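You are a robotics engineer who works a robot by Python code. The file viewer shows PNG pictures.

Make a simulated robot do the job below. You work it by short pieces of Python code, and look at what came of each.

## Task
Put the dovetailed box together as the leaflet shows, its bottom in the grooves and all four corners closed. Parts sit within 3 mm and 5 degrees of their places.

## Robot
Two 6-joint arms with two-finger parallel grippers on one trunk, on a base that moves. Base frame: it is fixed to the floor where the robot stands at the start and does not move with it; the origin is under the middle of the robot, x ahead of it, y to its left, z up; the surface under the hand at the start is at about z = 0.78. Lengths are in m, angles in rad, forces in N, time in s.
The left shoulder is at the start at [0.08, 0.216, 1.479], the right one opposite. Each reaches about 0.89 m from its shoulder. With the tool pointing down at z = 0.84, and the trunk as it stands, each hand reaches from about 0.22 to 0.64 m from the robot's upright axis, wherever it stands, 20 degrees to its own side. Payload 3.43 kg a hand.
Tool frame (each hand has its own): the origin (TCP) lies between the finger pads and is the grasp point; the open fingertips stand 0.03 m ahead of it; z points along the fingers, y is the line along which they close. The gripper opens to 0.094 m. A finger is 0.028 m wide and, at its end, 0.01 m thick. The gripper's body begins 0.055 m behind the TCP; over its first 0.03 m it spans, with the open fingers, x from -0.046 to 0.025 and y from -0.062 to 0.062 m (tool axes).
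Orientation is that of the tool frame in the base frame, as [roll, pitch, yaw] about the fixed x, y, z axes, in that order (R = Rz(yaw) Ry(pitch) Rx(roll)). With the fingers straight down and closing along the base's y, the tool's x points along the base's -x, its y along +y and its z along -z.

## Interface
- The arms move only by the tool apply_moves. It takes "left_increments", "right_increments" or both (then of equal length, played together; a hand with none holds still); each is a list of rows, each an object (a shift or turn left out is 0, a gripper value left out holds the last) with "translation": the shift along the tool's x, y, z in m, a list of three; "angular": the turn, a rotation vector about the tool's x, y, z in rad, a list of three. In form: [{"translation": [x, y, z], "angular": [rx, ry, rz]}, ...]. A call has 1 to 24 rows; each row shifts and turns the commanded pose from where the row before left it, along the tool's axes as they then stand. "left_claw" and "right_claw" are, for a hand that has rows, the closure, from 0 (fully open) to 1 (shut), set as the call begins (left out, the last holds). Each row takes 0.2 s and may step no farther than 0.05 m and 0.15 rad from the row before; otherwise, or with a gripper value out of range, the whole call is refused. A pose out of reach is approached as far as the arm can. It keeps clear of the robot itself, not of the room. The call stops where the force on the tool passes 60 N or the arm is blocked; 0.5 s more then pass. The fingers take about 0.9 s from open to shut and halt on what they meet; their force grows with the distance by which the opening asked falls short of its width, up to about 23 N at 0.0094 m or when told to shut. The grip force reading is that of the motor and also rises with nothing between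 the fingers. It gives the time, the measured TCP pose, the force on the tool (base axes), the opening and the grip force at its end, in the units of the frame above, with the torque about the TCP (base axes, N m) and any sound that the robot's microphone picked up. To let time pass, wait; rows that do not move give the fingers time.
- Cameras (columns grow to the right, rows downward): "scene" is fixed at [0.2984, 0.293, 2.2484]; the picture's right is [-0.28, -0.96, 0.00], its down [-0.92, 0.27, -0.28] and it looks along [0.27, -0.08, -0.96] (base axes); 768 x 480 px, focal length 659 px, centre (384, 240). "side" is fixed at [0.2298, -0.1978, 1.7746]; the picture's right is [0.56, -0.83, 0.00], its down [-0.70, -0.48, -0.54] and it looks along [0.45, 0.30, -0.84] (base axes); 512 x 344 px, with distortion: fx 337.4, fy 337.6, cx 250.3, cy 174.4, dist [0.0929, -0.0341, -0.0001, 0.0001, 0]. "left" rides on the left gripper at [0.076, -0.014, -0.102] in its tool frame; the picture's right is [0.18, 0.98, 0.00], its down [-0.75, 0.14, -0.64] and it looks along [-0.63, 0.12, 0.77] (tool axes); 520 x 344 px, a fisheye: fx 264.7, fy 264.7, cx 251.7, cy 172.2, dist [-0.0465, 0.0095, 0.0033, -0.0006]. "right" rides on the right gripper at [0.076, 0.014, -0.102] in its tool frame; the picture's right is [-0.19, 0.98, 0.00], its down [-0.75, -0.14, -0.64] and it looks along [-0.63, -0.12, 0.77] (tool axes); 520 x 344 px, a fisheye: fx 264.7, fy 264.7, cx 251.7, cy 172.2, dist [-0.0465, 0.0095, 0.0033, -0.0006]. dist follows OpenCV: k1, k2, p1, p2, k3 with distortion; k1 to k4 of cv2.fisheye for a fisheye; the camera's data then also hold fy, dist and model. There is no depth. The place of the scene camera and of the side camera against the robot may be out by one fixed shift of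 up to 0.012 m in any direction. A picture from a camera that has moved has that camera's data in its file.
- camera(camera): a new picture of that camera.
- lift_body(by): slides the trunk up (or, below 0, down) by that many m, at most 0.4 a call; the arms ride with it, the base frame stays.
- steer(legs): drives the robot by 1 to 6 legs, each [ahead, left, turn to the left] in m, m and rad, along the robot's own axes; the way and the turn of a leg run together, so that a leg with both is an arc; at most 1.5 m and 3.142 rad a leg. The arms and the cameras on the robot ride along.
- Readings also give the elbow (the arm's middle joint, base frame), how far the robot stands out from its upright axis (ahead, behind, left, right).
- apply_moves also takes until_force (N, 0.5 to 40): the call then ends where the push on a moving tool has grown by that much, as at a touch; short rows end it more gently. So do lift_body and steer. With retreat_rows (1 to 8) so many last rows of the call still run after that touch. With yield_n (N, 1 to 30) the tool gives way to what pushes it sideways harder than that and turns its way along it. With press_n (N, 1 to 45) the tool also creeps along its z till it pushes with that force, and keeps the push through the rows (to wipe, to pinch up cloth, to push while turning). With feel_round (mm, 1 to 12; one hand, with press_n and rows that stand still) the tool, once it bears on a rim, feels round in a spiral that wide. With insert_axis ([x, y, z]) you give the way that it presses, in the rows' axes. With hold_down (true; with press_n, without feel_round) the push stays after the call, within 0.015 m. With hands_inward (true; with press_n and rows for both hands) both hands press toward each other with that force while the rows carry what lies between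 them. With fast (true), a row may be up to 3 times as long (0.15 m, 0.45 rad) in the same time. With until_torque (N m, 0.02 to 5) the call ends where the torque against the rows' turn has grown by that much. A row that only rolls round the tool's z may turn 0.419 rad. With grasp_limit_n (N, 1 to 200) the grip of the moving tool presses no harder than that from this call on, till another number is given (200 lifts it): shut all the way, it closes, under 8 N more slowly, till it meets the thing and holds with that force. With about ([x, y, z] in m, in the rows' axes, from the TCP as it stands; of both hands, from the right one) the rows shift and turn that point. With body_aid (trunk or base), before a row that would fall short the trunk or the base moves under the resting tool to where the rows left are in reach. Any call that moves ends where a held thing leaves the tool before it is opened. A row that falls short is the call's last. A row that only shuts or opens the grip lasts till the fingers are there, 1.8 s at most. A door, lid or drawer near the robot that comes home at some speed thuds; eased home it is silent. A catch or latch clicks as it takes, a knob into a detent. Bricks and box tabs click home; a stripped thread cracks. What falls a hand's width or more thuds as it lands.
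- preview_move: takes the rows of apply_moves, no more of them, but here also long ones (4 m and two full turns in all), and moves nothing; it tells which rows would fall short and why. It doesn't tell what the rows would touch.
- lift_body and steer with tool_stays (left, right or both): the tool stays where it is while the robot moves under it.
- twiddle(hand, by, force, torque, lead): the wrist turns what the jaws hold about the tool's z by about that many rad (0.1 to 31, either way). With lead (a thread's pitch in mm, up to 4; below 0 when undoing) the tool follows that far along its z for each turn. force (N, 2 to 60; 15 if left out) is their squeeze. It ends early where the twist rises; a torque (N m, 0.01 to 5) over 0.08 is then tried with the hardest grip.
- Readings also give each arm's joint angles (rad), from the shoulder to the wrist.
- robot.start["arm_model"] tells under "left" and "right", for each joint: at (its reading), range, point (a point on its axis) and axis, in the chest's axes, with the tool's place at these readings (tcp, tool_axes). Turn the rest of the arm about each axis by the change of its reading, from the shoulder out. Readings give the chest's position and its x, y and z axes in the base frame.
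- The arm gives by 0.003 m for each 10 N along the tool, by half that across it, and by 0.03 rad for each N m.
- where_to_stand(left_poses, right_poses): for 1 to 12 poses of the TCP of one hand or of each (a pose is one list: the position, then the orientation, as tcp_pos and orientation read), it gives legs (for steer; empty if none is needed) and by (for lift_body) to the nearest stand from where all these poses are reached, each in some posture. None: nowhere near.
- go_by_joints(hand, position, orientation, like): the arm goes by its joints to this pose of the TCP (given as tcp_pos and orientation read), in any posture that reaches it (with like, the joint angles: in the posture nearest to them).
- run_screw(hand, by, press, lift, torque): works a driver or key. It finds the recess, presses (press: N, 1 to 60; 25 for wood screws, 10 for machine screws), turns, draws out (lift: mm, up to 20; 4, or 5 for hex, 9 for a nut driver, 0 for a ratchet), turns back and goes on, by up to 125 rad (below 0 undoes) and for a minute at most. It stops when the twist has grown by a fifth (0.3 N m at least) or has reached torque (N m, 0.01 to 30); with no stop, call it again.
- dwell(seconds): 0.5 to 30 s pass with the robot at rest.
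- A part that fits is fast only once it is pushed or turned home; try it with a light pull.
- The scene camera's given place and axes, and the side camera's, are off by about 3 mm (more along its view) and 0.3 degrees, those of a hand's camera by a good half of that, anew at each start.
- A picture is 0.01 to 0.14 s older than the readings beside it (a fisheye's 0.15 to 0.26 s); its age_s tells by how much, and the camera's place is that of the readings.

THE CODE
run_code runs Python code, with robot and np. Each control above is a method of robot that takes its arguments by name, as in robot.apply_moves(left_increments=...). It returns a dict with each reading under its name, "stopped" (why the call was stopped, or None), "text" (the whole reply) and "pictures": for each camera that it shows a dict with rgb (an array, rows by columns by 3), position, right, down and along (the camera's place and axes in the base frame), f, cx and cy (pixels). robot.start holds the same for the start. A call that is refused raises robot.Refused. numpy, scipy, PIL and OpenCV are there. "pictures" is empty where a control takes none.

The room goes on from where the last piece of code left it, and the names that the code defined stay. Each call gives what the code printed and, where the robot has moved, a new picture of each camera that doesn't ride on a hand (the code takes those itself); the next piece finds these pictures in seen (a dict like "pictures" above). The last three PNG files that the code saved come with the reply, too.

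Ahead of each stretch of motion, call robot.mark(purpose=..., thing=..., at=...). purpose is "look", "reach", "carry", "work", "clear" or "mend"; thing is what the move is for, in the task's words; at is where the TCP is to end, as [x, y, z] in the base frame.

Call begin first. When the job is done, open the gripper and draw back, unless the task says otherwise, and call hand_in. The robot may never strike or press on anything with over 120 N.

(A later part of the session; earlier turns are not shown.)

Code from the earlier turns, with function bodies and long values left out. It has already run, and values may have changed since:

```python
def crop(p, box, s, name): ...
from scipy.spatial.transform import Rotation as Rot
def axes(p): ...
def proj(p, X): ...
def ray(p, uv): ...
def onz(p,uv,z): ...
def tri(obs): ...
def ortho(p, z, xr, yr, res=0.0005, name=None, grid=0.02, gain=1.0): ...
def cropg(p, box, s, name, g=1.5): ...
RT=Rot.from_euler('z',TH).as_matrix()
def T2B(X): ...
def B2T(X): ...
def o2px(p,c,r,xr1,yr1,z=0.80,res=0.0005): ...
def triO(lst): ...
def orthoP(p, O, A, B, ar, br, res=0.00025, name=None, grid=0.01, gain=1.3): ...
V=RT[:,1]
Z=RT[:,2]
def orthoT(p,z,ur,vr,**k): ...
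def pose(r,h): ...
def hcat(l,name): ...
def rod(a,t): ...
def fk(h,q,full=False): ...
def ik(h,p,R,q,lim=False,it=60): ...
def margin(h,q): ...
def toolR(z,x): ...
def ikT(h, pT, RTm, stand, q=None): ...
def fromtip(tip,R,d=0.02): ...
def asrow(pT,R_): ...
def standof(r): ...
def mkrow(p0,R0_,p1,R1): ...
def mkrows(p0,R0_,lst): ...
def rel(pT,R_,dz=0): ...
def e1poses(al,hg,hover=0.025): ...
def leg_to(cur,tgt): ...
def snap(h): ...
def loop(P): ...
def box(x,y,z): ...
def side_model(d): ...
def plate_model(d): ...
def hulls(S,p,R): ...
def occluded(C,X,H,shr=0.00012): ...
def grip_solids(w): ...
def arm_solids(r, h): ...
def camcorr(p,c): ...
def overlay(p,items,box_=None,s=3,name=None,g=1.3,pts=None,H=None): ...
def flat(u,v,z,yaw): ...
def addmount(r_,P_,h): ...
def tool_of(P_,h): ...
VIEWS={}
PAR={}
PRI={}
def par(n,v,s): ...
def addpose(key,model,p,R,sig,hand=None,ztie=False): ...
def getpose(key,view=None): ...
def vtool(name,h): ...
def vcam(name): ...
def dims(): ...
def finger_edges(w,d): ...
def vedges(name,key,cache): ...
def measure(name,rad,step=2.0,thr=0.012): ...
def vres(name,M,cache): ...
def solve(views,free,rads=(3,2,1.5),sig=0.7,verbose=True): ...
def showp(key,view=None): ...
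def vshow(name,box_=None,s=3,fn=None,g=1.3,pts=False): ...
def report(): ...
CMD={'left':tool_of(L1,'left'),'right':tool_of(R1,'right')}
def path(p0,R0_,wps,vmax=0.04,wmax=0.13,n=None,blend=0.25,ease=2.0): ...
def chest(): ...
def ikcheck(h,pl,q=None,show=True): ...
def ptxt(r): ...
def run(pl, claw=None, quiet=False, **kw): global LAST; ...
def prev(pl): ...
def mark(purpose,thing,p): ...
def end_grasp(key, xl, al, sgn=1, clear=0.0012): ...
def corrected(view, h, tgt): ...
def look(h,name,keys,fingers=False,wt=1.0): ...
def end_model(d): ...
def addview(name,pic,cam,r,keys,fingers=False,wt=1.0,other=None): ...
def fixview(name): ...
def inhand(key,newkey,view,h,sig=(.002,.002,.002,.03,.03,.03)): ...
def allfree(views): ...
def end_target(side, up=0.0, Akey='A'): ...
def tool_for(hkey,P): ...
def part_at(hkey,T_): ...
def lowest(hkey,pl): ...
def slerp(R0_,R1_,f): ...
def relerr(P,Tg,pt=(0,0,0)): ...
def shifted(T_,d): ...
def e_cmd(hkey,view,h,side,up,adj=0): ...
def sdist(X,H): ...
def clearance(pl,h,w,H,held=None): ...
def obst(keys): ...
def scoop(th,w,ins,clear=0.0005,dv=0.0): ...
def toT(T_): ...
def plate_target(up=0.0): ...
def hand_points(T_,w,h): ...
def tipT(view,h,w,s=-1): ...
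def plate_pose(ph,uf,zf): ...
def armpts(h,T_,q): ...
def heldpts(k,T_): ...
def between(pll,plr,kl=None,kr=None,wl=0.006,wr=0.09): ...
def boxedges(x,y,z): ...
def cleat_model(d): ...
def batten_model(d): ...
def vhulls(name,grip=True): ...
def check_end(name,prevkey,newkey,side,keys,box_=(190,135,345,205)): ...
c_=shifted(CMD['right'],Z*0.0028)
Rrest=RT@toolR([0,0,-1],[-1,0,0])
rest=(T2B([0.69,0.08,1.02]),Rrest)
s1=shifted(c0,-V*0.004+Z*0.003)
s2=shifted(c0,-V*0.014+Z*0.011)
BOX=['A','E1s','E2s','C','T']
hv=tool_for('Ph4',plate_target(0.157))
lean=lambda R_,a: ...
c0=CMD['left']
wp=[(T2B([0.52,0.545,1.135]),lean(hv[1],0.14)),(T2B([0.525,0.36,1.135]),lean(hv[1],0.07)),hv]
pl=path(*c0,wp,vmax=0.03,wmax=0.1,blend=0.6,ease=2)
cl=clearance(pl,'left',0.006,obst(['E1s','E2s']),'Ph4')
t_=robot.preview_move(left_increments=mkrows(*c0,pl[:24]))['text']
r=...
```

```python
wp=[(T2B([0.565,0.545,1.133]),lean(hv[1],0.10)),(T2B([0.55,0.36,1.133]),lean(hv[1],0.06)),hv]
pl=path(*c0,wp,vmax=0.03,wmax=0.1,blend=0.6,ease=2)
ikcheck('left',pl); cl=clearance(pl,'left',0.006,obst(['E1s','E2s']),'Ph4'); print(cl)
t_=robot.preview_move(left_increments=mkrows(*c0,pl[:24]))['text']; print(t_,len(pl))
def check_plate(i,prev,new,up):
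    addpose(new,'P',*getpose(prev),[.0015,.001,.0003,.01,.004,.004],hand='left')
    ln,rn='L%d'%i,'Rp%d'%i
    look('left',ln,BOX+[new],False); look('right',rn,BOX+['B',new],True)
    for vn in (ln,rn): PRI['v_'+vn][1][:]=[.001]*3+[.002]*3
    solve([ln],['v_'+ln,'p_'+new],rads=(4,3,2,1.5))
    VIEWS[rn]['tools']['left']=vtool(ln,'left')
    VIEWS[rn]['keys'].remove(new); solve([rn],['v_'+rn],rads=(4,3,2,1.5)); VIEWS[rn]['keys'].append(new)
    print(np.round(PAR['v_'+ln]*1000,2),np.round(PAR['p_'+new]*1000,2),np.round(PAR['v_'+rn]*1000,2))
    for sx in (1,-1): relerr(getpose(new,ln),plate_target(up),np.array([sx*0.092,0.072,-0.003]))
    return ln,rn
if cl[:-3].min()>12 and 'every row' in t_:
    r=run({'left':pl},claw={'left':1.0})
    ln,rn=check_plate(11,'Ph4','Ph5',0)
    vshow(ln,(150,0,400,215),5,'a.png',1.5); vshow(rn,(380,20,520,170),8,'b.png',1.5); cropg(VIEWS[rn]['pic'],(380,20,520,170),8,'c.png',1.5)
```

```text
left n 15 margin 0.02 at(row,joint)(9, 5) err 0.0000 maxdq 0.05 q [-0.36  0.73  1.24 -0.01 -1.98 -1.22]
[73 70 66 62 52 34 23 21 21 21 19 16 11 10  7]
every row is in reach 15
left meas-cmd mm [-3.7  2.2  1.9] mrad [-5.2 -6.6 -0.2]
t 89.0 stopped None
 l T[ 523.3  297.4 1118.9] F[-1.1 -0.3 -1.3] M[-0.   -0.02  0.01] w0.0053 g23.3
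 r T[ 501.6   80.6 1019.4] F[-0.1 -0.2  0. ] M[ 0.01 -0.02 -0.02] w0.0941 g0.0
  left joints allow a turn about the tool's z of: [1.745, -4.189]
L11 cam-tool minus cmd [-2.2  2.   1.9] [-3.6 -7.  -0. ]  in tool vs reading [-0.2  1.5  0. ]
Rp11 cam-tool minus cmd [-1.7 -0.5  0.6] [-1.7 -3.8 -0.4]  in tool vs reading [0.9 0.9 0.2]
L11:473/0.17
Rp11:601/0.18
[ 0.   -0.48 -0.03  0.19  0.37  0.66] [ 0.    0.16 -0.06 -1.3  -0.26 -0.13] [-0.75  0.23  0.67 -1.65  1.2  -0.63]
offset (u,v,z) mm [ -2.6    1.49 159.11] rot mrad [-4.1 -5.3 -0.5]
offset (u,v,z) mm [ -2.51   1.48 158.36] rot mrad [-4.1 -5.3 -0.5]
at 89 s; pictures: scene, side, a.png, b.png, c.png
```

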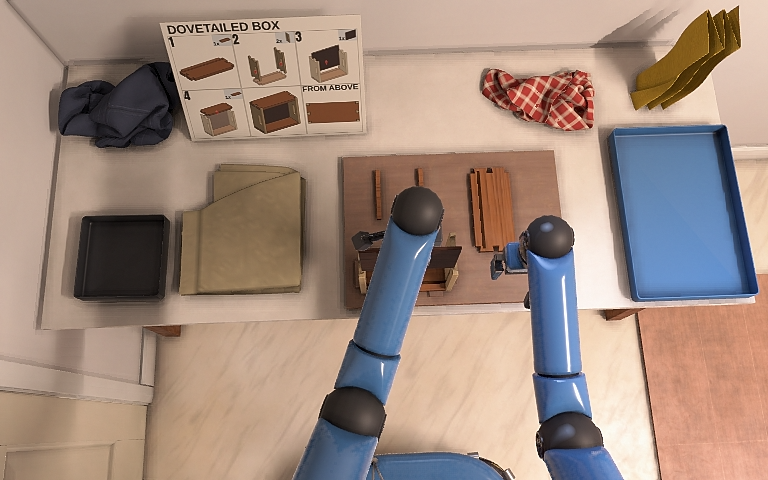

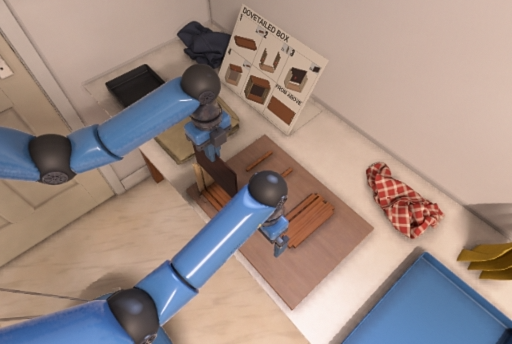

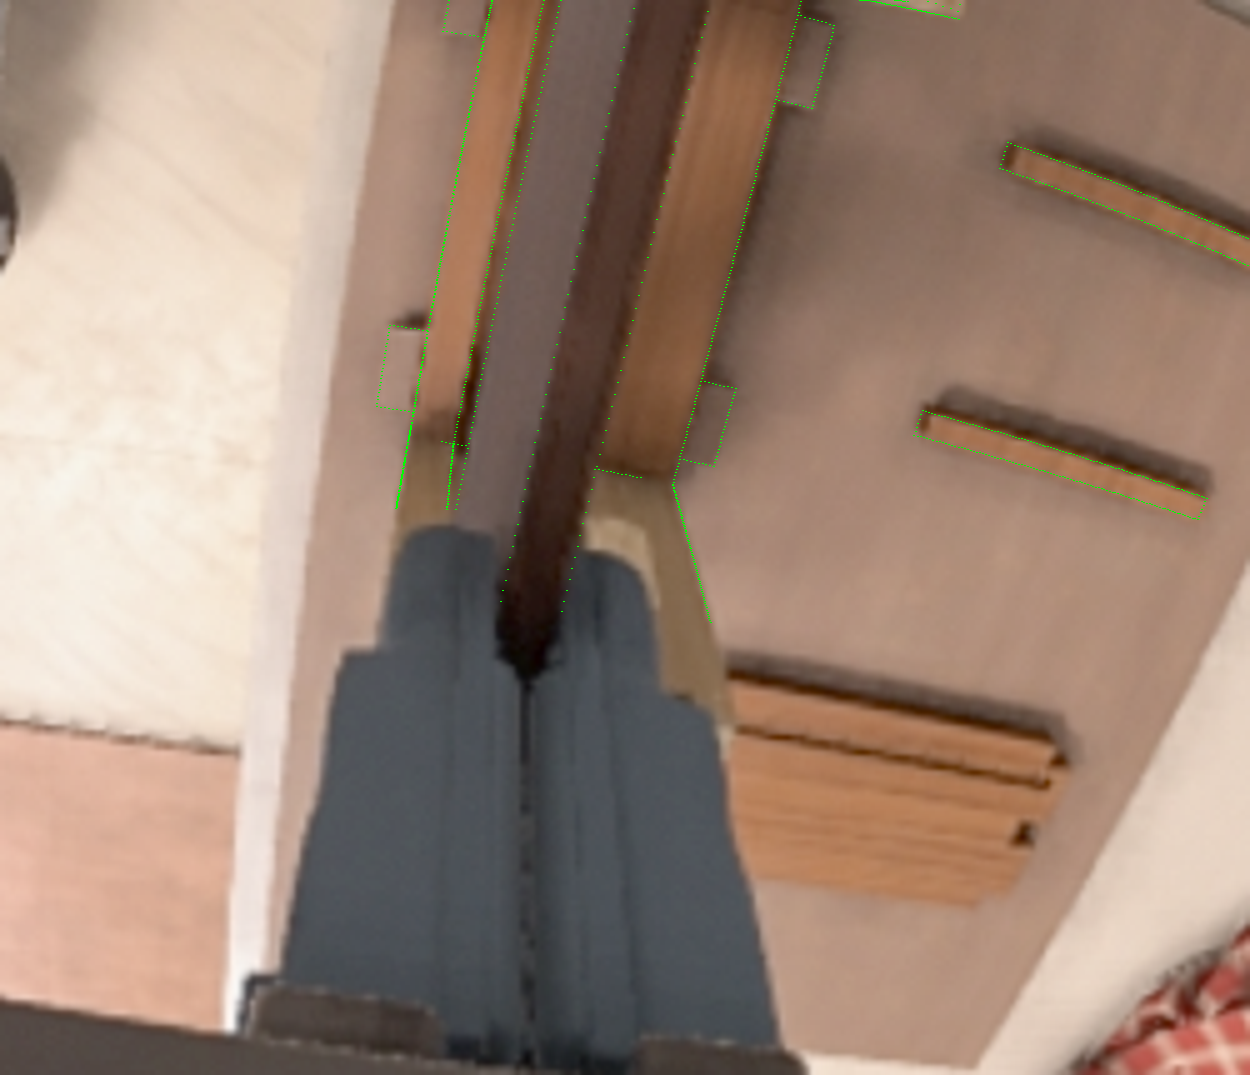

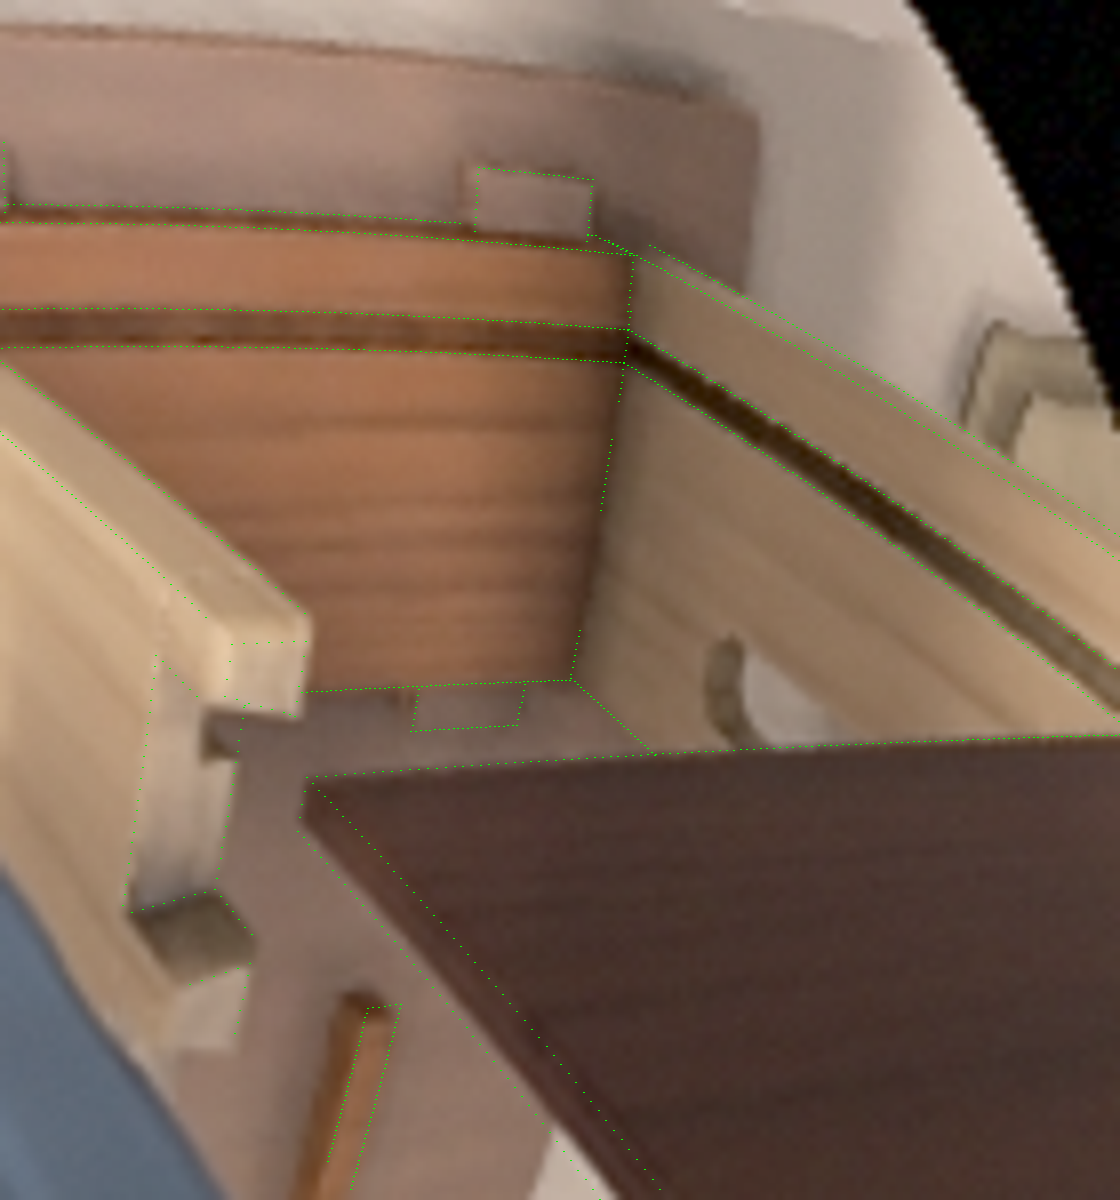

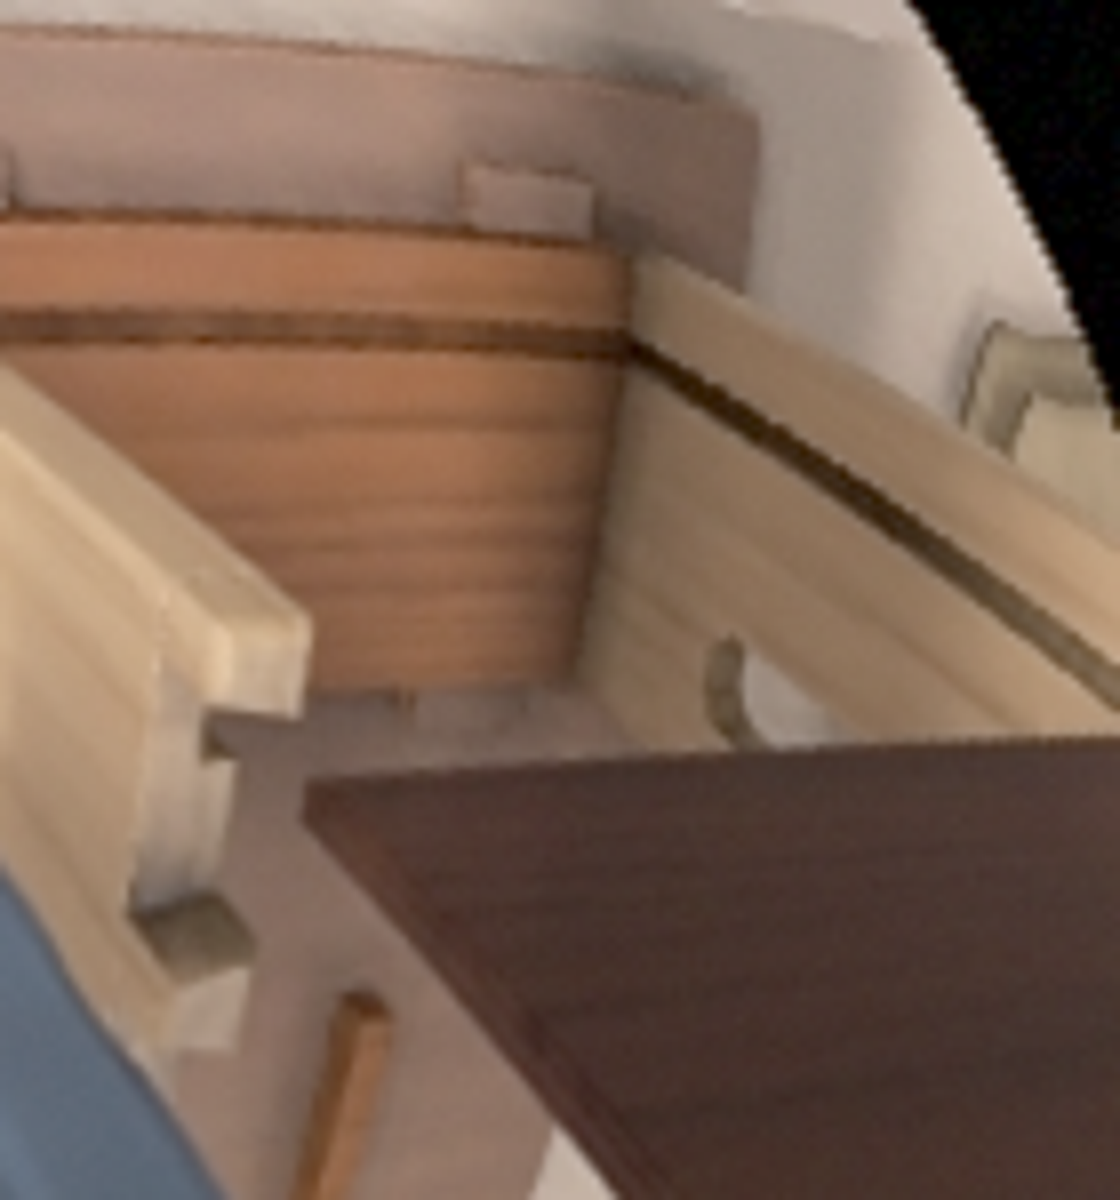

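```python
PADJ=V*0.0007
def p_cmd(hk,view,up,adj=0): return corrected(view,'left',tool_for(hk,shifted(plate_target(up),PADJ+adj)))
a_=p_cmd('Ph5',ln,0.152); b_=p_cmd('Ph5',ln,0.1415)
pl=path(*CMD['left'],[a_],n=2,ease=0.1)+path(*a_,[b_],n=3,ease=1)
r=run({'left':pl},until_force=3)
ln,rn=check_plate(12,'Ph5','Ph6',0)
vshow(ln,(210,0,330,130),8,'a.png',1.5); vshow(rn,(390,85,470,150),14,'b.png',1.5); cropg(VIEWS[rn]['pic'],(390,85,470,150),14,'c.png',1.5)
```

```text
left meas-cmd mm [-4.3  1.2  2.9] mrad [-3.3 -2.8 -1.6]
t 90.3 stopped None
 l T[ 526.   295.  1102.7] F[-0.5 -0.4 -0.6] M[-0.05 -0.   -0.02] w0.0053 g22.8
 r T[ 501.6   80.4 1019.4] F[ 1.5  0.5 -0.3] M[ 0.08  0.03 -0.02] w0.0941 g0.0
  left joints allow a turn about the tool's z of: [1.745, -4.189]
L12 cam-tool minus cmd [-2.2  0.7  1.6] [-0.2 -5.2 -1. ]  in tool vs reading [-0.5  2.1  1.3]
Rp12 cam-tool minus cmd [-1.8 -0.6  0.6] [-1.6 -3.8 -0.5]  in tool vs reading [0.9 0.9 0.2]
L12:447/0.16
Rp12:591/0.17
[ 0.55 -0.03 -0.48 -0.37  0.79 -0.16] [-0.    0.09 -0.02 -0.46  0.11 -0.06] [-0.86  0.3   0.87 -2.52  0.8  -0.98]
offset (u,v,z) mm [ -0.33   0.56 142.  ] rot mrad [ 3.   2.7 -0.5]
offset (u,v,z) mm [ -0.25   0.56 142.55] rot mrad [ 3.   2.7 -0.5]
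at 90 s; pictures: scene, side, a.png, b.png, c.png
```

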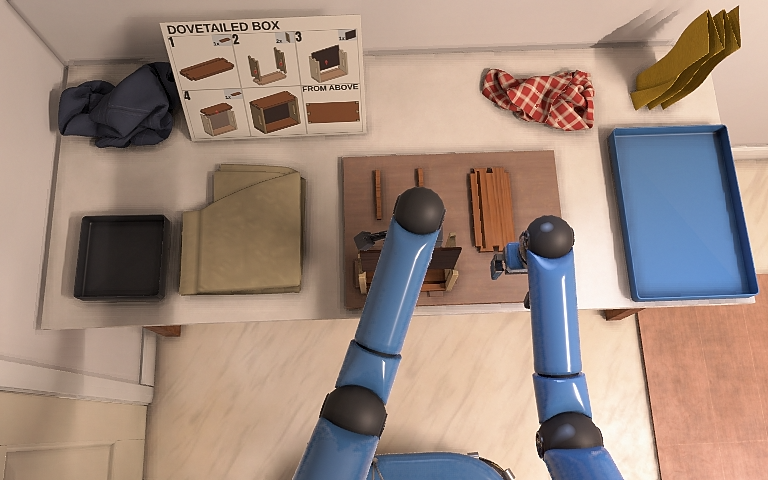

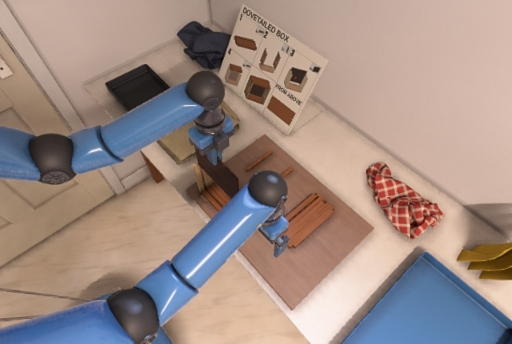

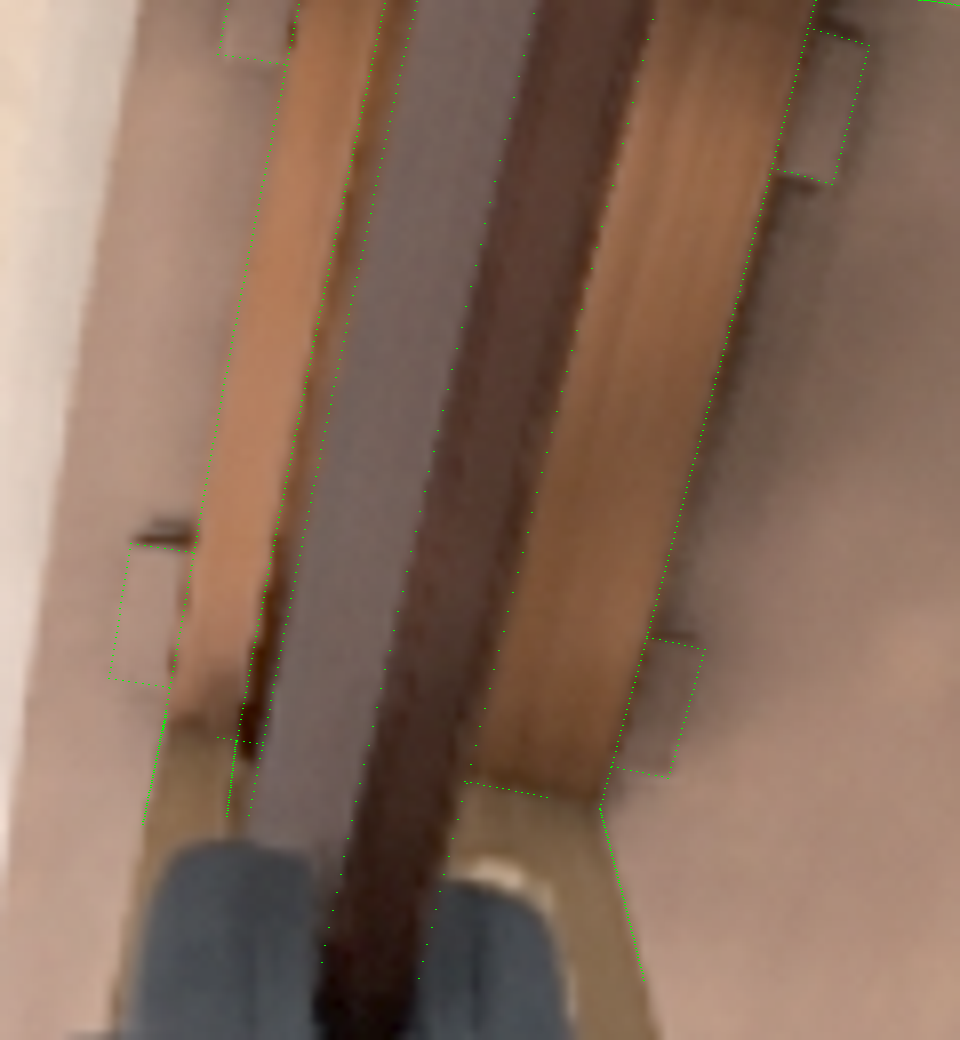

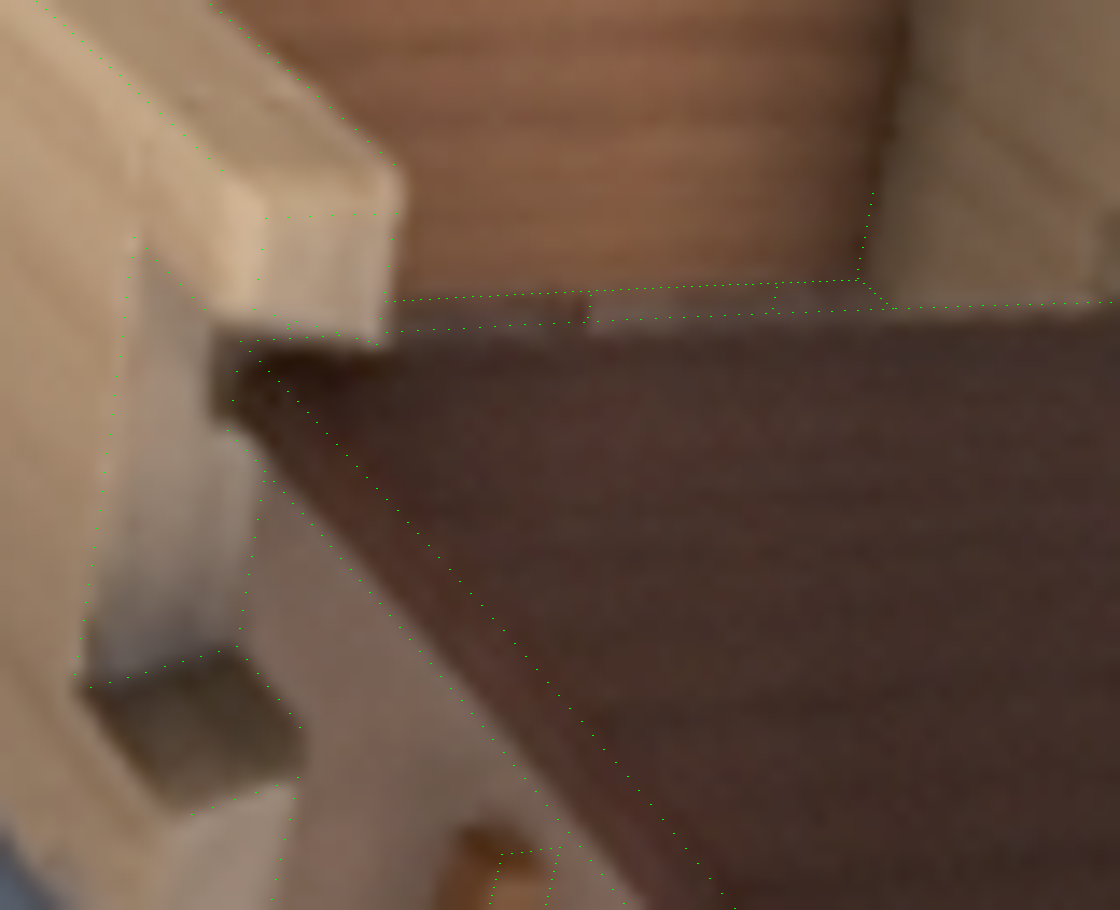

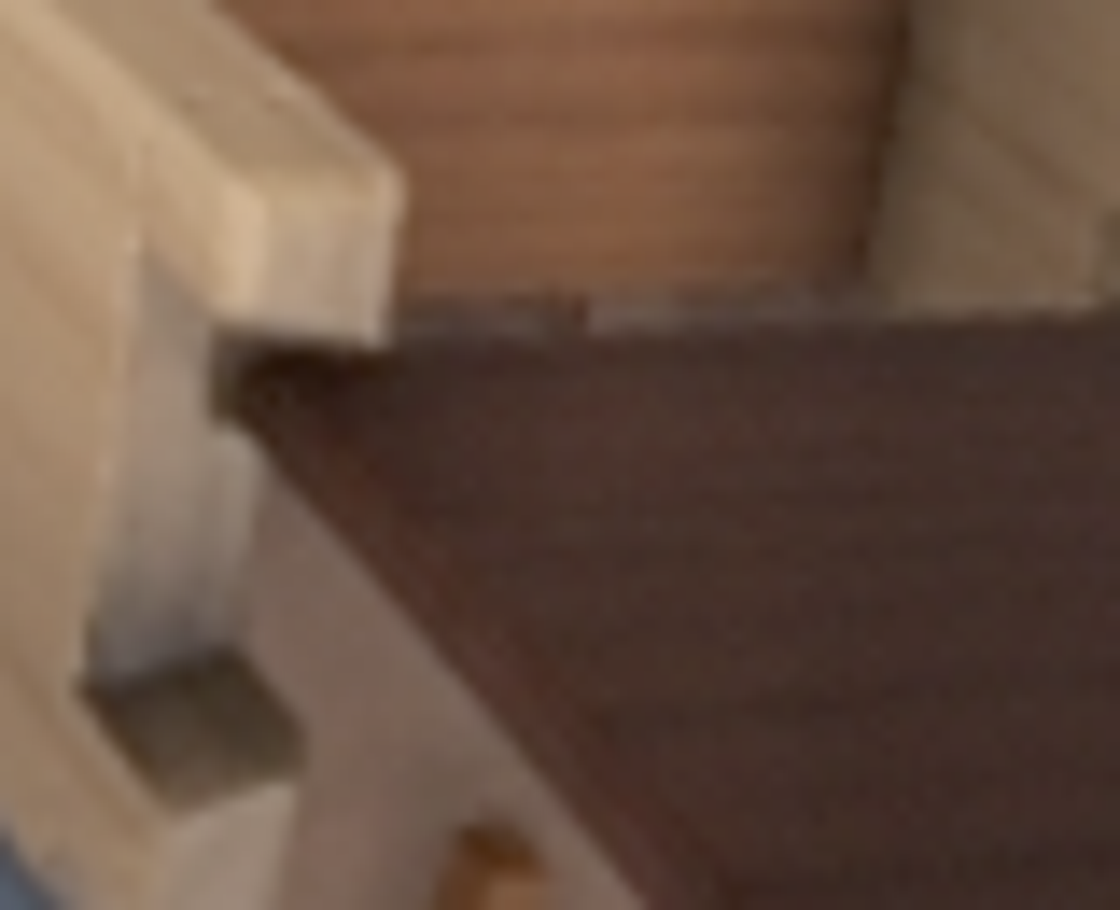

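```python
mark('work','bottom of the box',tool_for('Ph6',plate_target(0))[0])
c_=CMD['left']
pl=[shifted(c_,-Z*d) for d in (0.001,0.002,0.003,0.0045,0.006,0.008,0.011,0.014,0.016)]
r=run({'left':pl},until_force=3)
ln,rn=check_plate(13,'Ph6','Ph7',0)
vshow(rn,(390,70,520,150),10,'b.png',1.5); cropg(VIEWS[rn]['pic'],(390,70,520,150),10,'c.png',1.5)
```

```text
left meas-cmd mm [-3.2  1.8  1.3] mrad [-3.3 -2.8 -1.6]
t 92.6 stopped None
 l T[ 527.2  295.6 1085.1] F[-0.   1.  -1.5] M[ 0.   -0.02  0.  ] w0.0053 g22.9
 r T[ 501.6   80.4 1019.4] F[-0.2 -0.3  0.1] M[ 0.02 -0.03  0.  ] w0.0941 g0.1
  left joints allow a turn about the tool's z of: [1.745, -4.189]
L13 cam-tool minus cmd [-2.4  2.3  1. ] [-0.7 -4.8 -1.9]  in tool vs reading [0.4 0.7 0.4]
Rp13 cam-tool minus cmd [-1.8 -0.6  0.5] [-1.6 -3.8 -0.5]  in tool vs reading [0.9 0.9 0.3]
L13:453/0.15
Rp13:569/0.19
[ 0.22 -0.04 -0.09 -0.16  0.64 -0.03] [0.   0.03 0.04 1.07 0.68 0.03] [-0.86  0.4   0.77 -2.21  0.98 -0.96]
offset (u,v,z) mm [9.0000e-02 1.2600e+00 1.2447e+02] rot mrad [ 2.6  2.  -1.8]
offset (u,v,z) mm [  0.41   1.25 124.95] rot mrad [ 2.6  2.  -1.8]
at 93 s; pictures: scene, side, b.png, c.png
```

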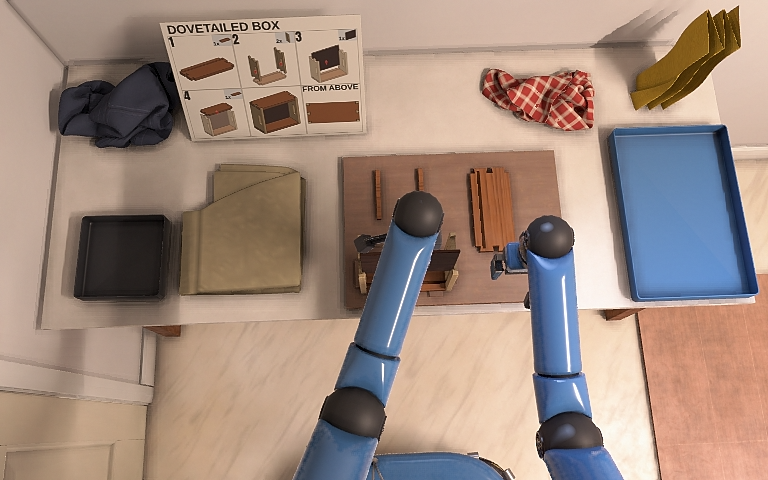

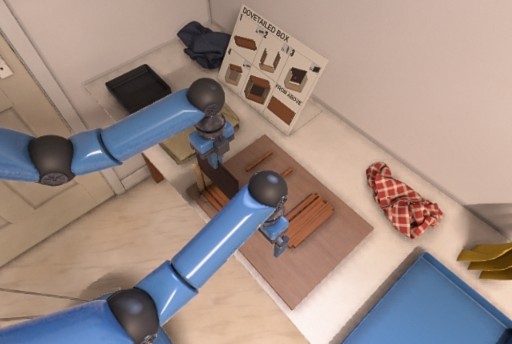

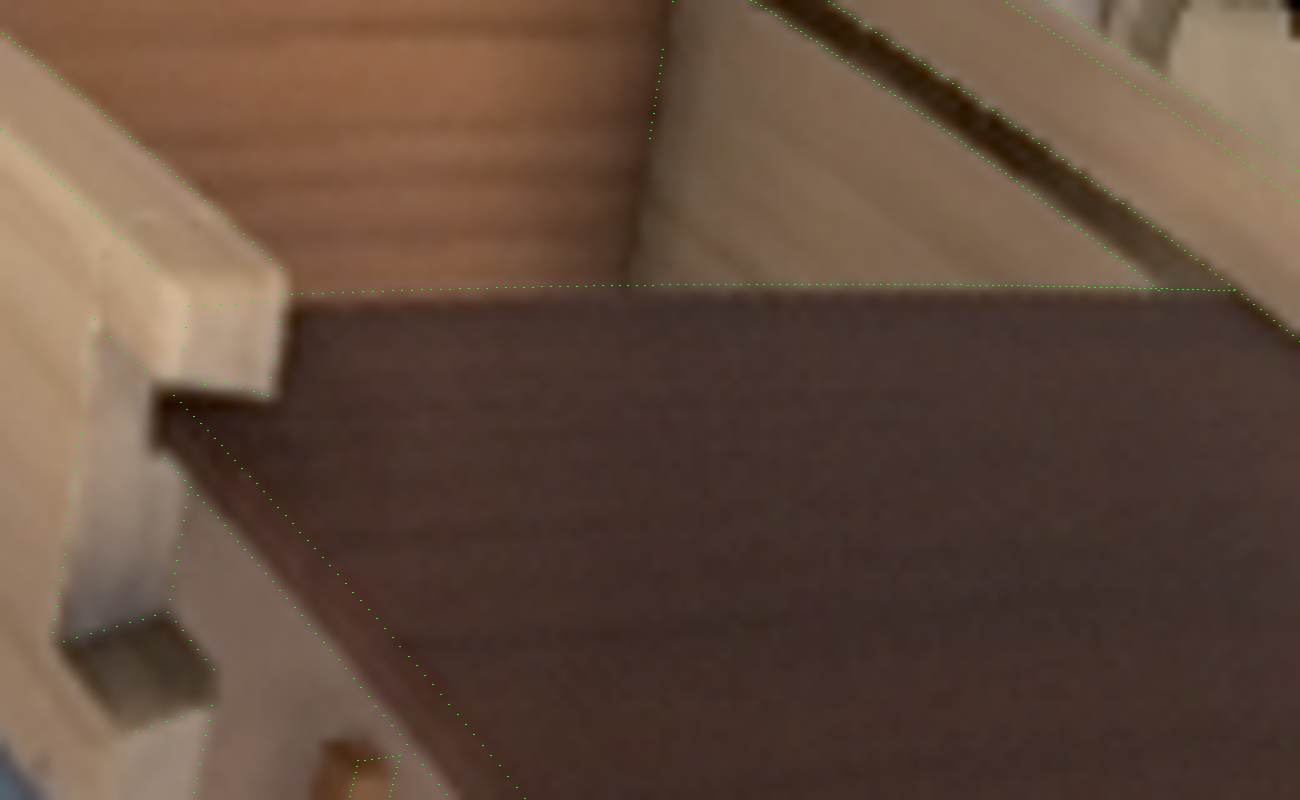

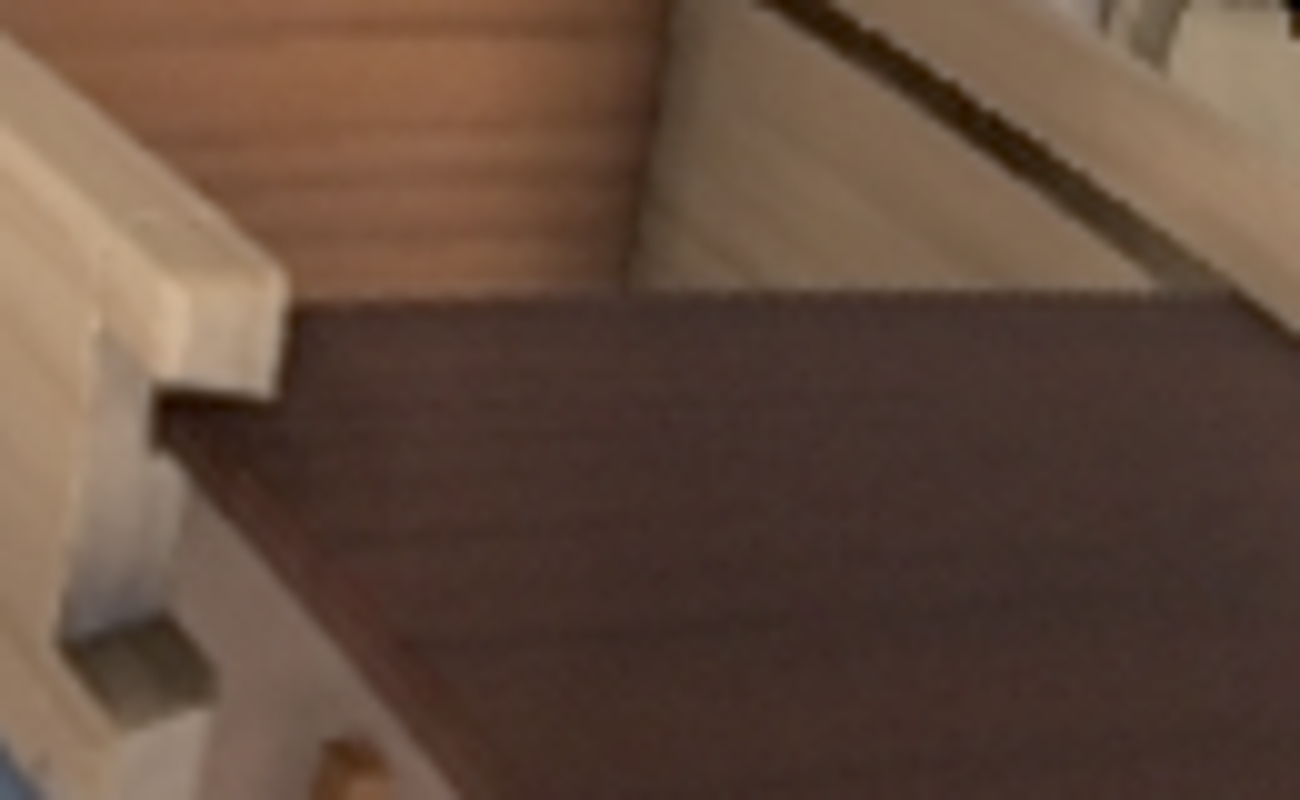

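```python
a_=p_cmd('Ph7',ln,0.10); b_=p_cmd('Ph7',ln,0.008); c_=p_cmd('Ph7',ln,-0.005)
pl=path(*CMD['left'],[a_],n=3,ease=1)+path(*a_,[b_],n=10,ease=0.1)+path(*b_,[c_],n=6,ease=0.1)
ikcheck('left',pl)
r=run({'left':pl},until_force=6)
ln,rn=check_plate(14,'Ph7','Ph8',0)
vshow(rn,(330,20,520,170),7,'b.png',1.5); cropg(VIEWS[rn]['pic'],(330,20,520,170),7,'c.png',1.5); cropg(VIEWS[ln]['pic'],(0,0,520,344),2.6,'a.png',1.5)
```

```text
left n 19 margin 0.16 at(row,joint)(0, 5) err 0.0000 maxdq 0.05 q [-0.36  0.75  0.68 -0.01 -1.44 -1.21]
left meas-cmd mm [-4.4  2.1  6.5] mrad [-0.7 -0.8 -1.4]
t 99.0 stopped stopped in row 19 (left hand): the force on the tool changed by as much as was asked; the commanded pose now lies on the row's line, as far along as the tool got
 l T[525.4 295.8 960.6] F[1.1 0.8 1.2] M[-0.03 -0.03  0.01] w0.0053 g22.5
 r T[ 501.4   80.5 1019.5] F[ 0.5  0.  -0.4] M[0.   0.02 0.05] w0.0941 g0.1
  left joints allow a turn about the tool's z of: [1.745, -4.189]
  stopped in row 19 (left hand): the force on the tool changed by as much as was asked; the commanded pose now lies on the row's line, as far along as the tool got
L14 cam-tool minus cmd [ 2.1 -0.7  0.7] [ 3.6 -1.3 -1.9]  in tool vs reading [-0.6  2.1 -0.7]
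Rp14 cam-tool minus cmd [-1.9 -0.5  0.6] [-1.6 -3.8 -0.5]  in tool vs reading [0.9 0.9 0.3]
L14:507/0.17
Rp14:506/0.29
[-0.6   0.82  0.4   0.7   1.91  0.25] [-0.    0.07 -0.    0.29  0.12 -0.03] [-1.48  0.28  1.14 -3.18  2.41 -0.43]
offset (u,v,z) mm [-0.27  0.34 -0.25] rot mrad [ 4.4  3.  -0.9]
offset (u,v,z) mm [-0.09  0.33  0.55] rot mrad [ 4.4  3.  -0.9]
at 99 s; pictures: scene, side, b.png, c.png, a.png
```

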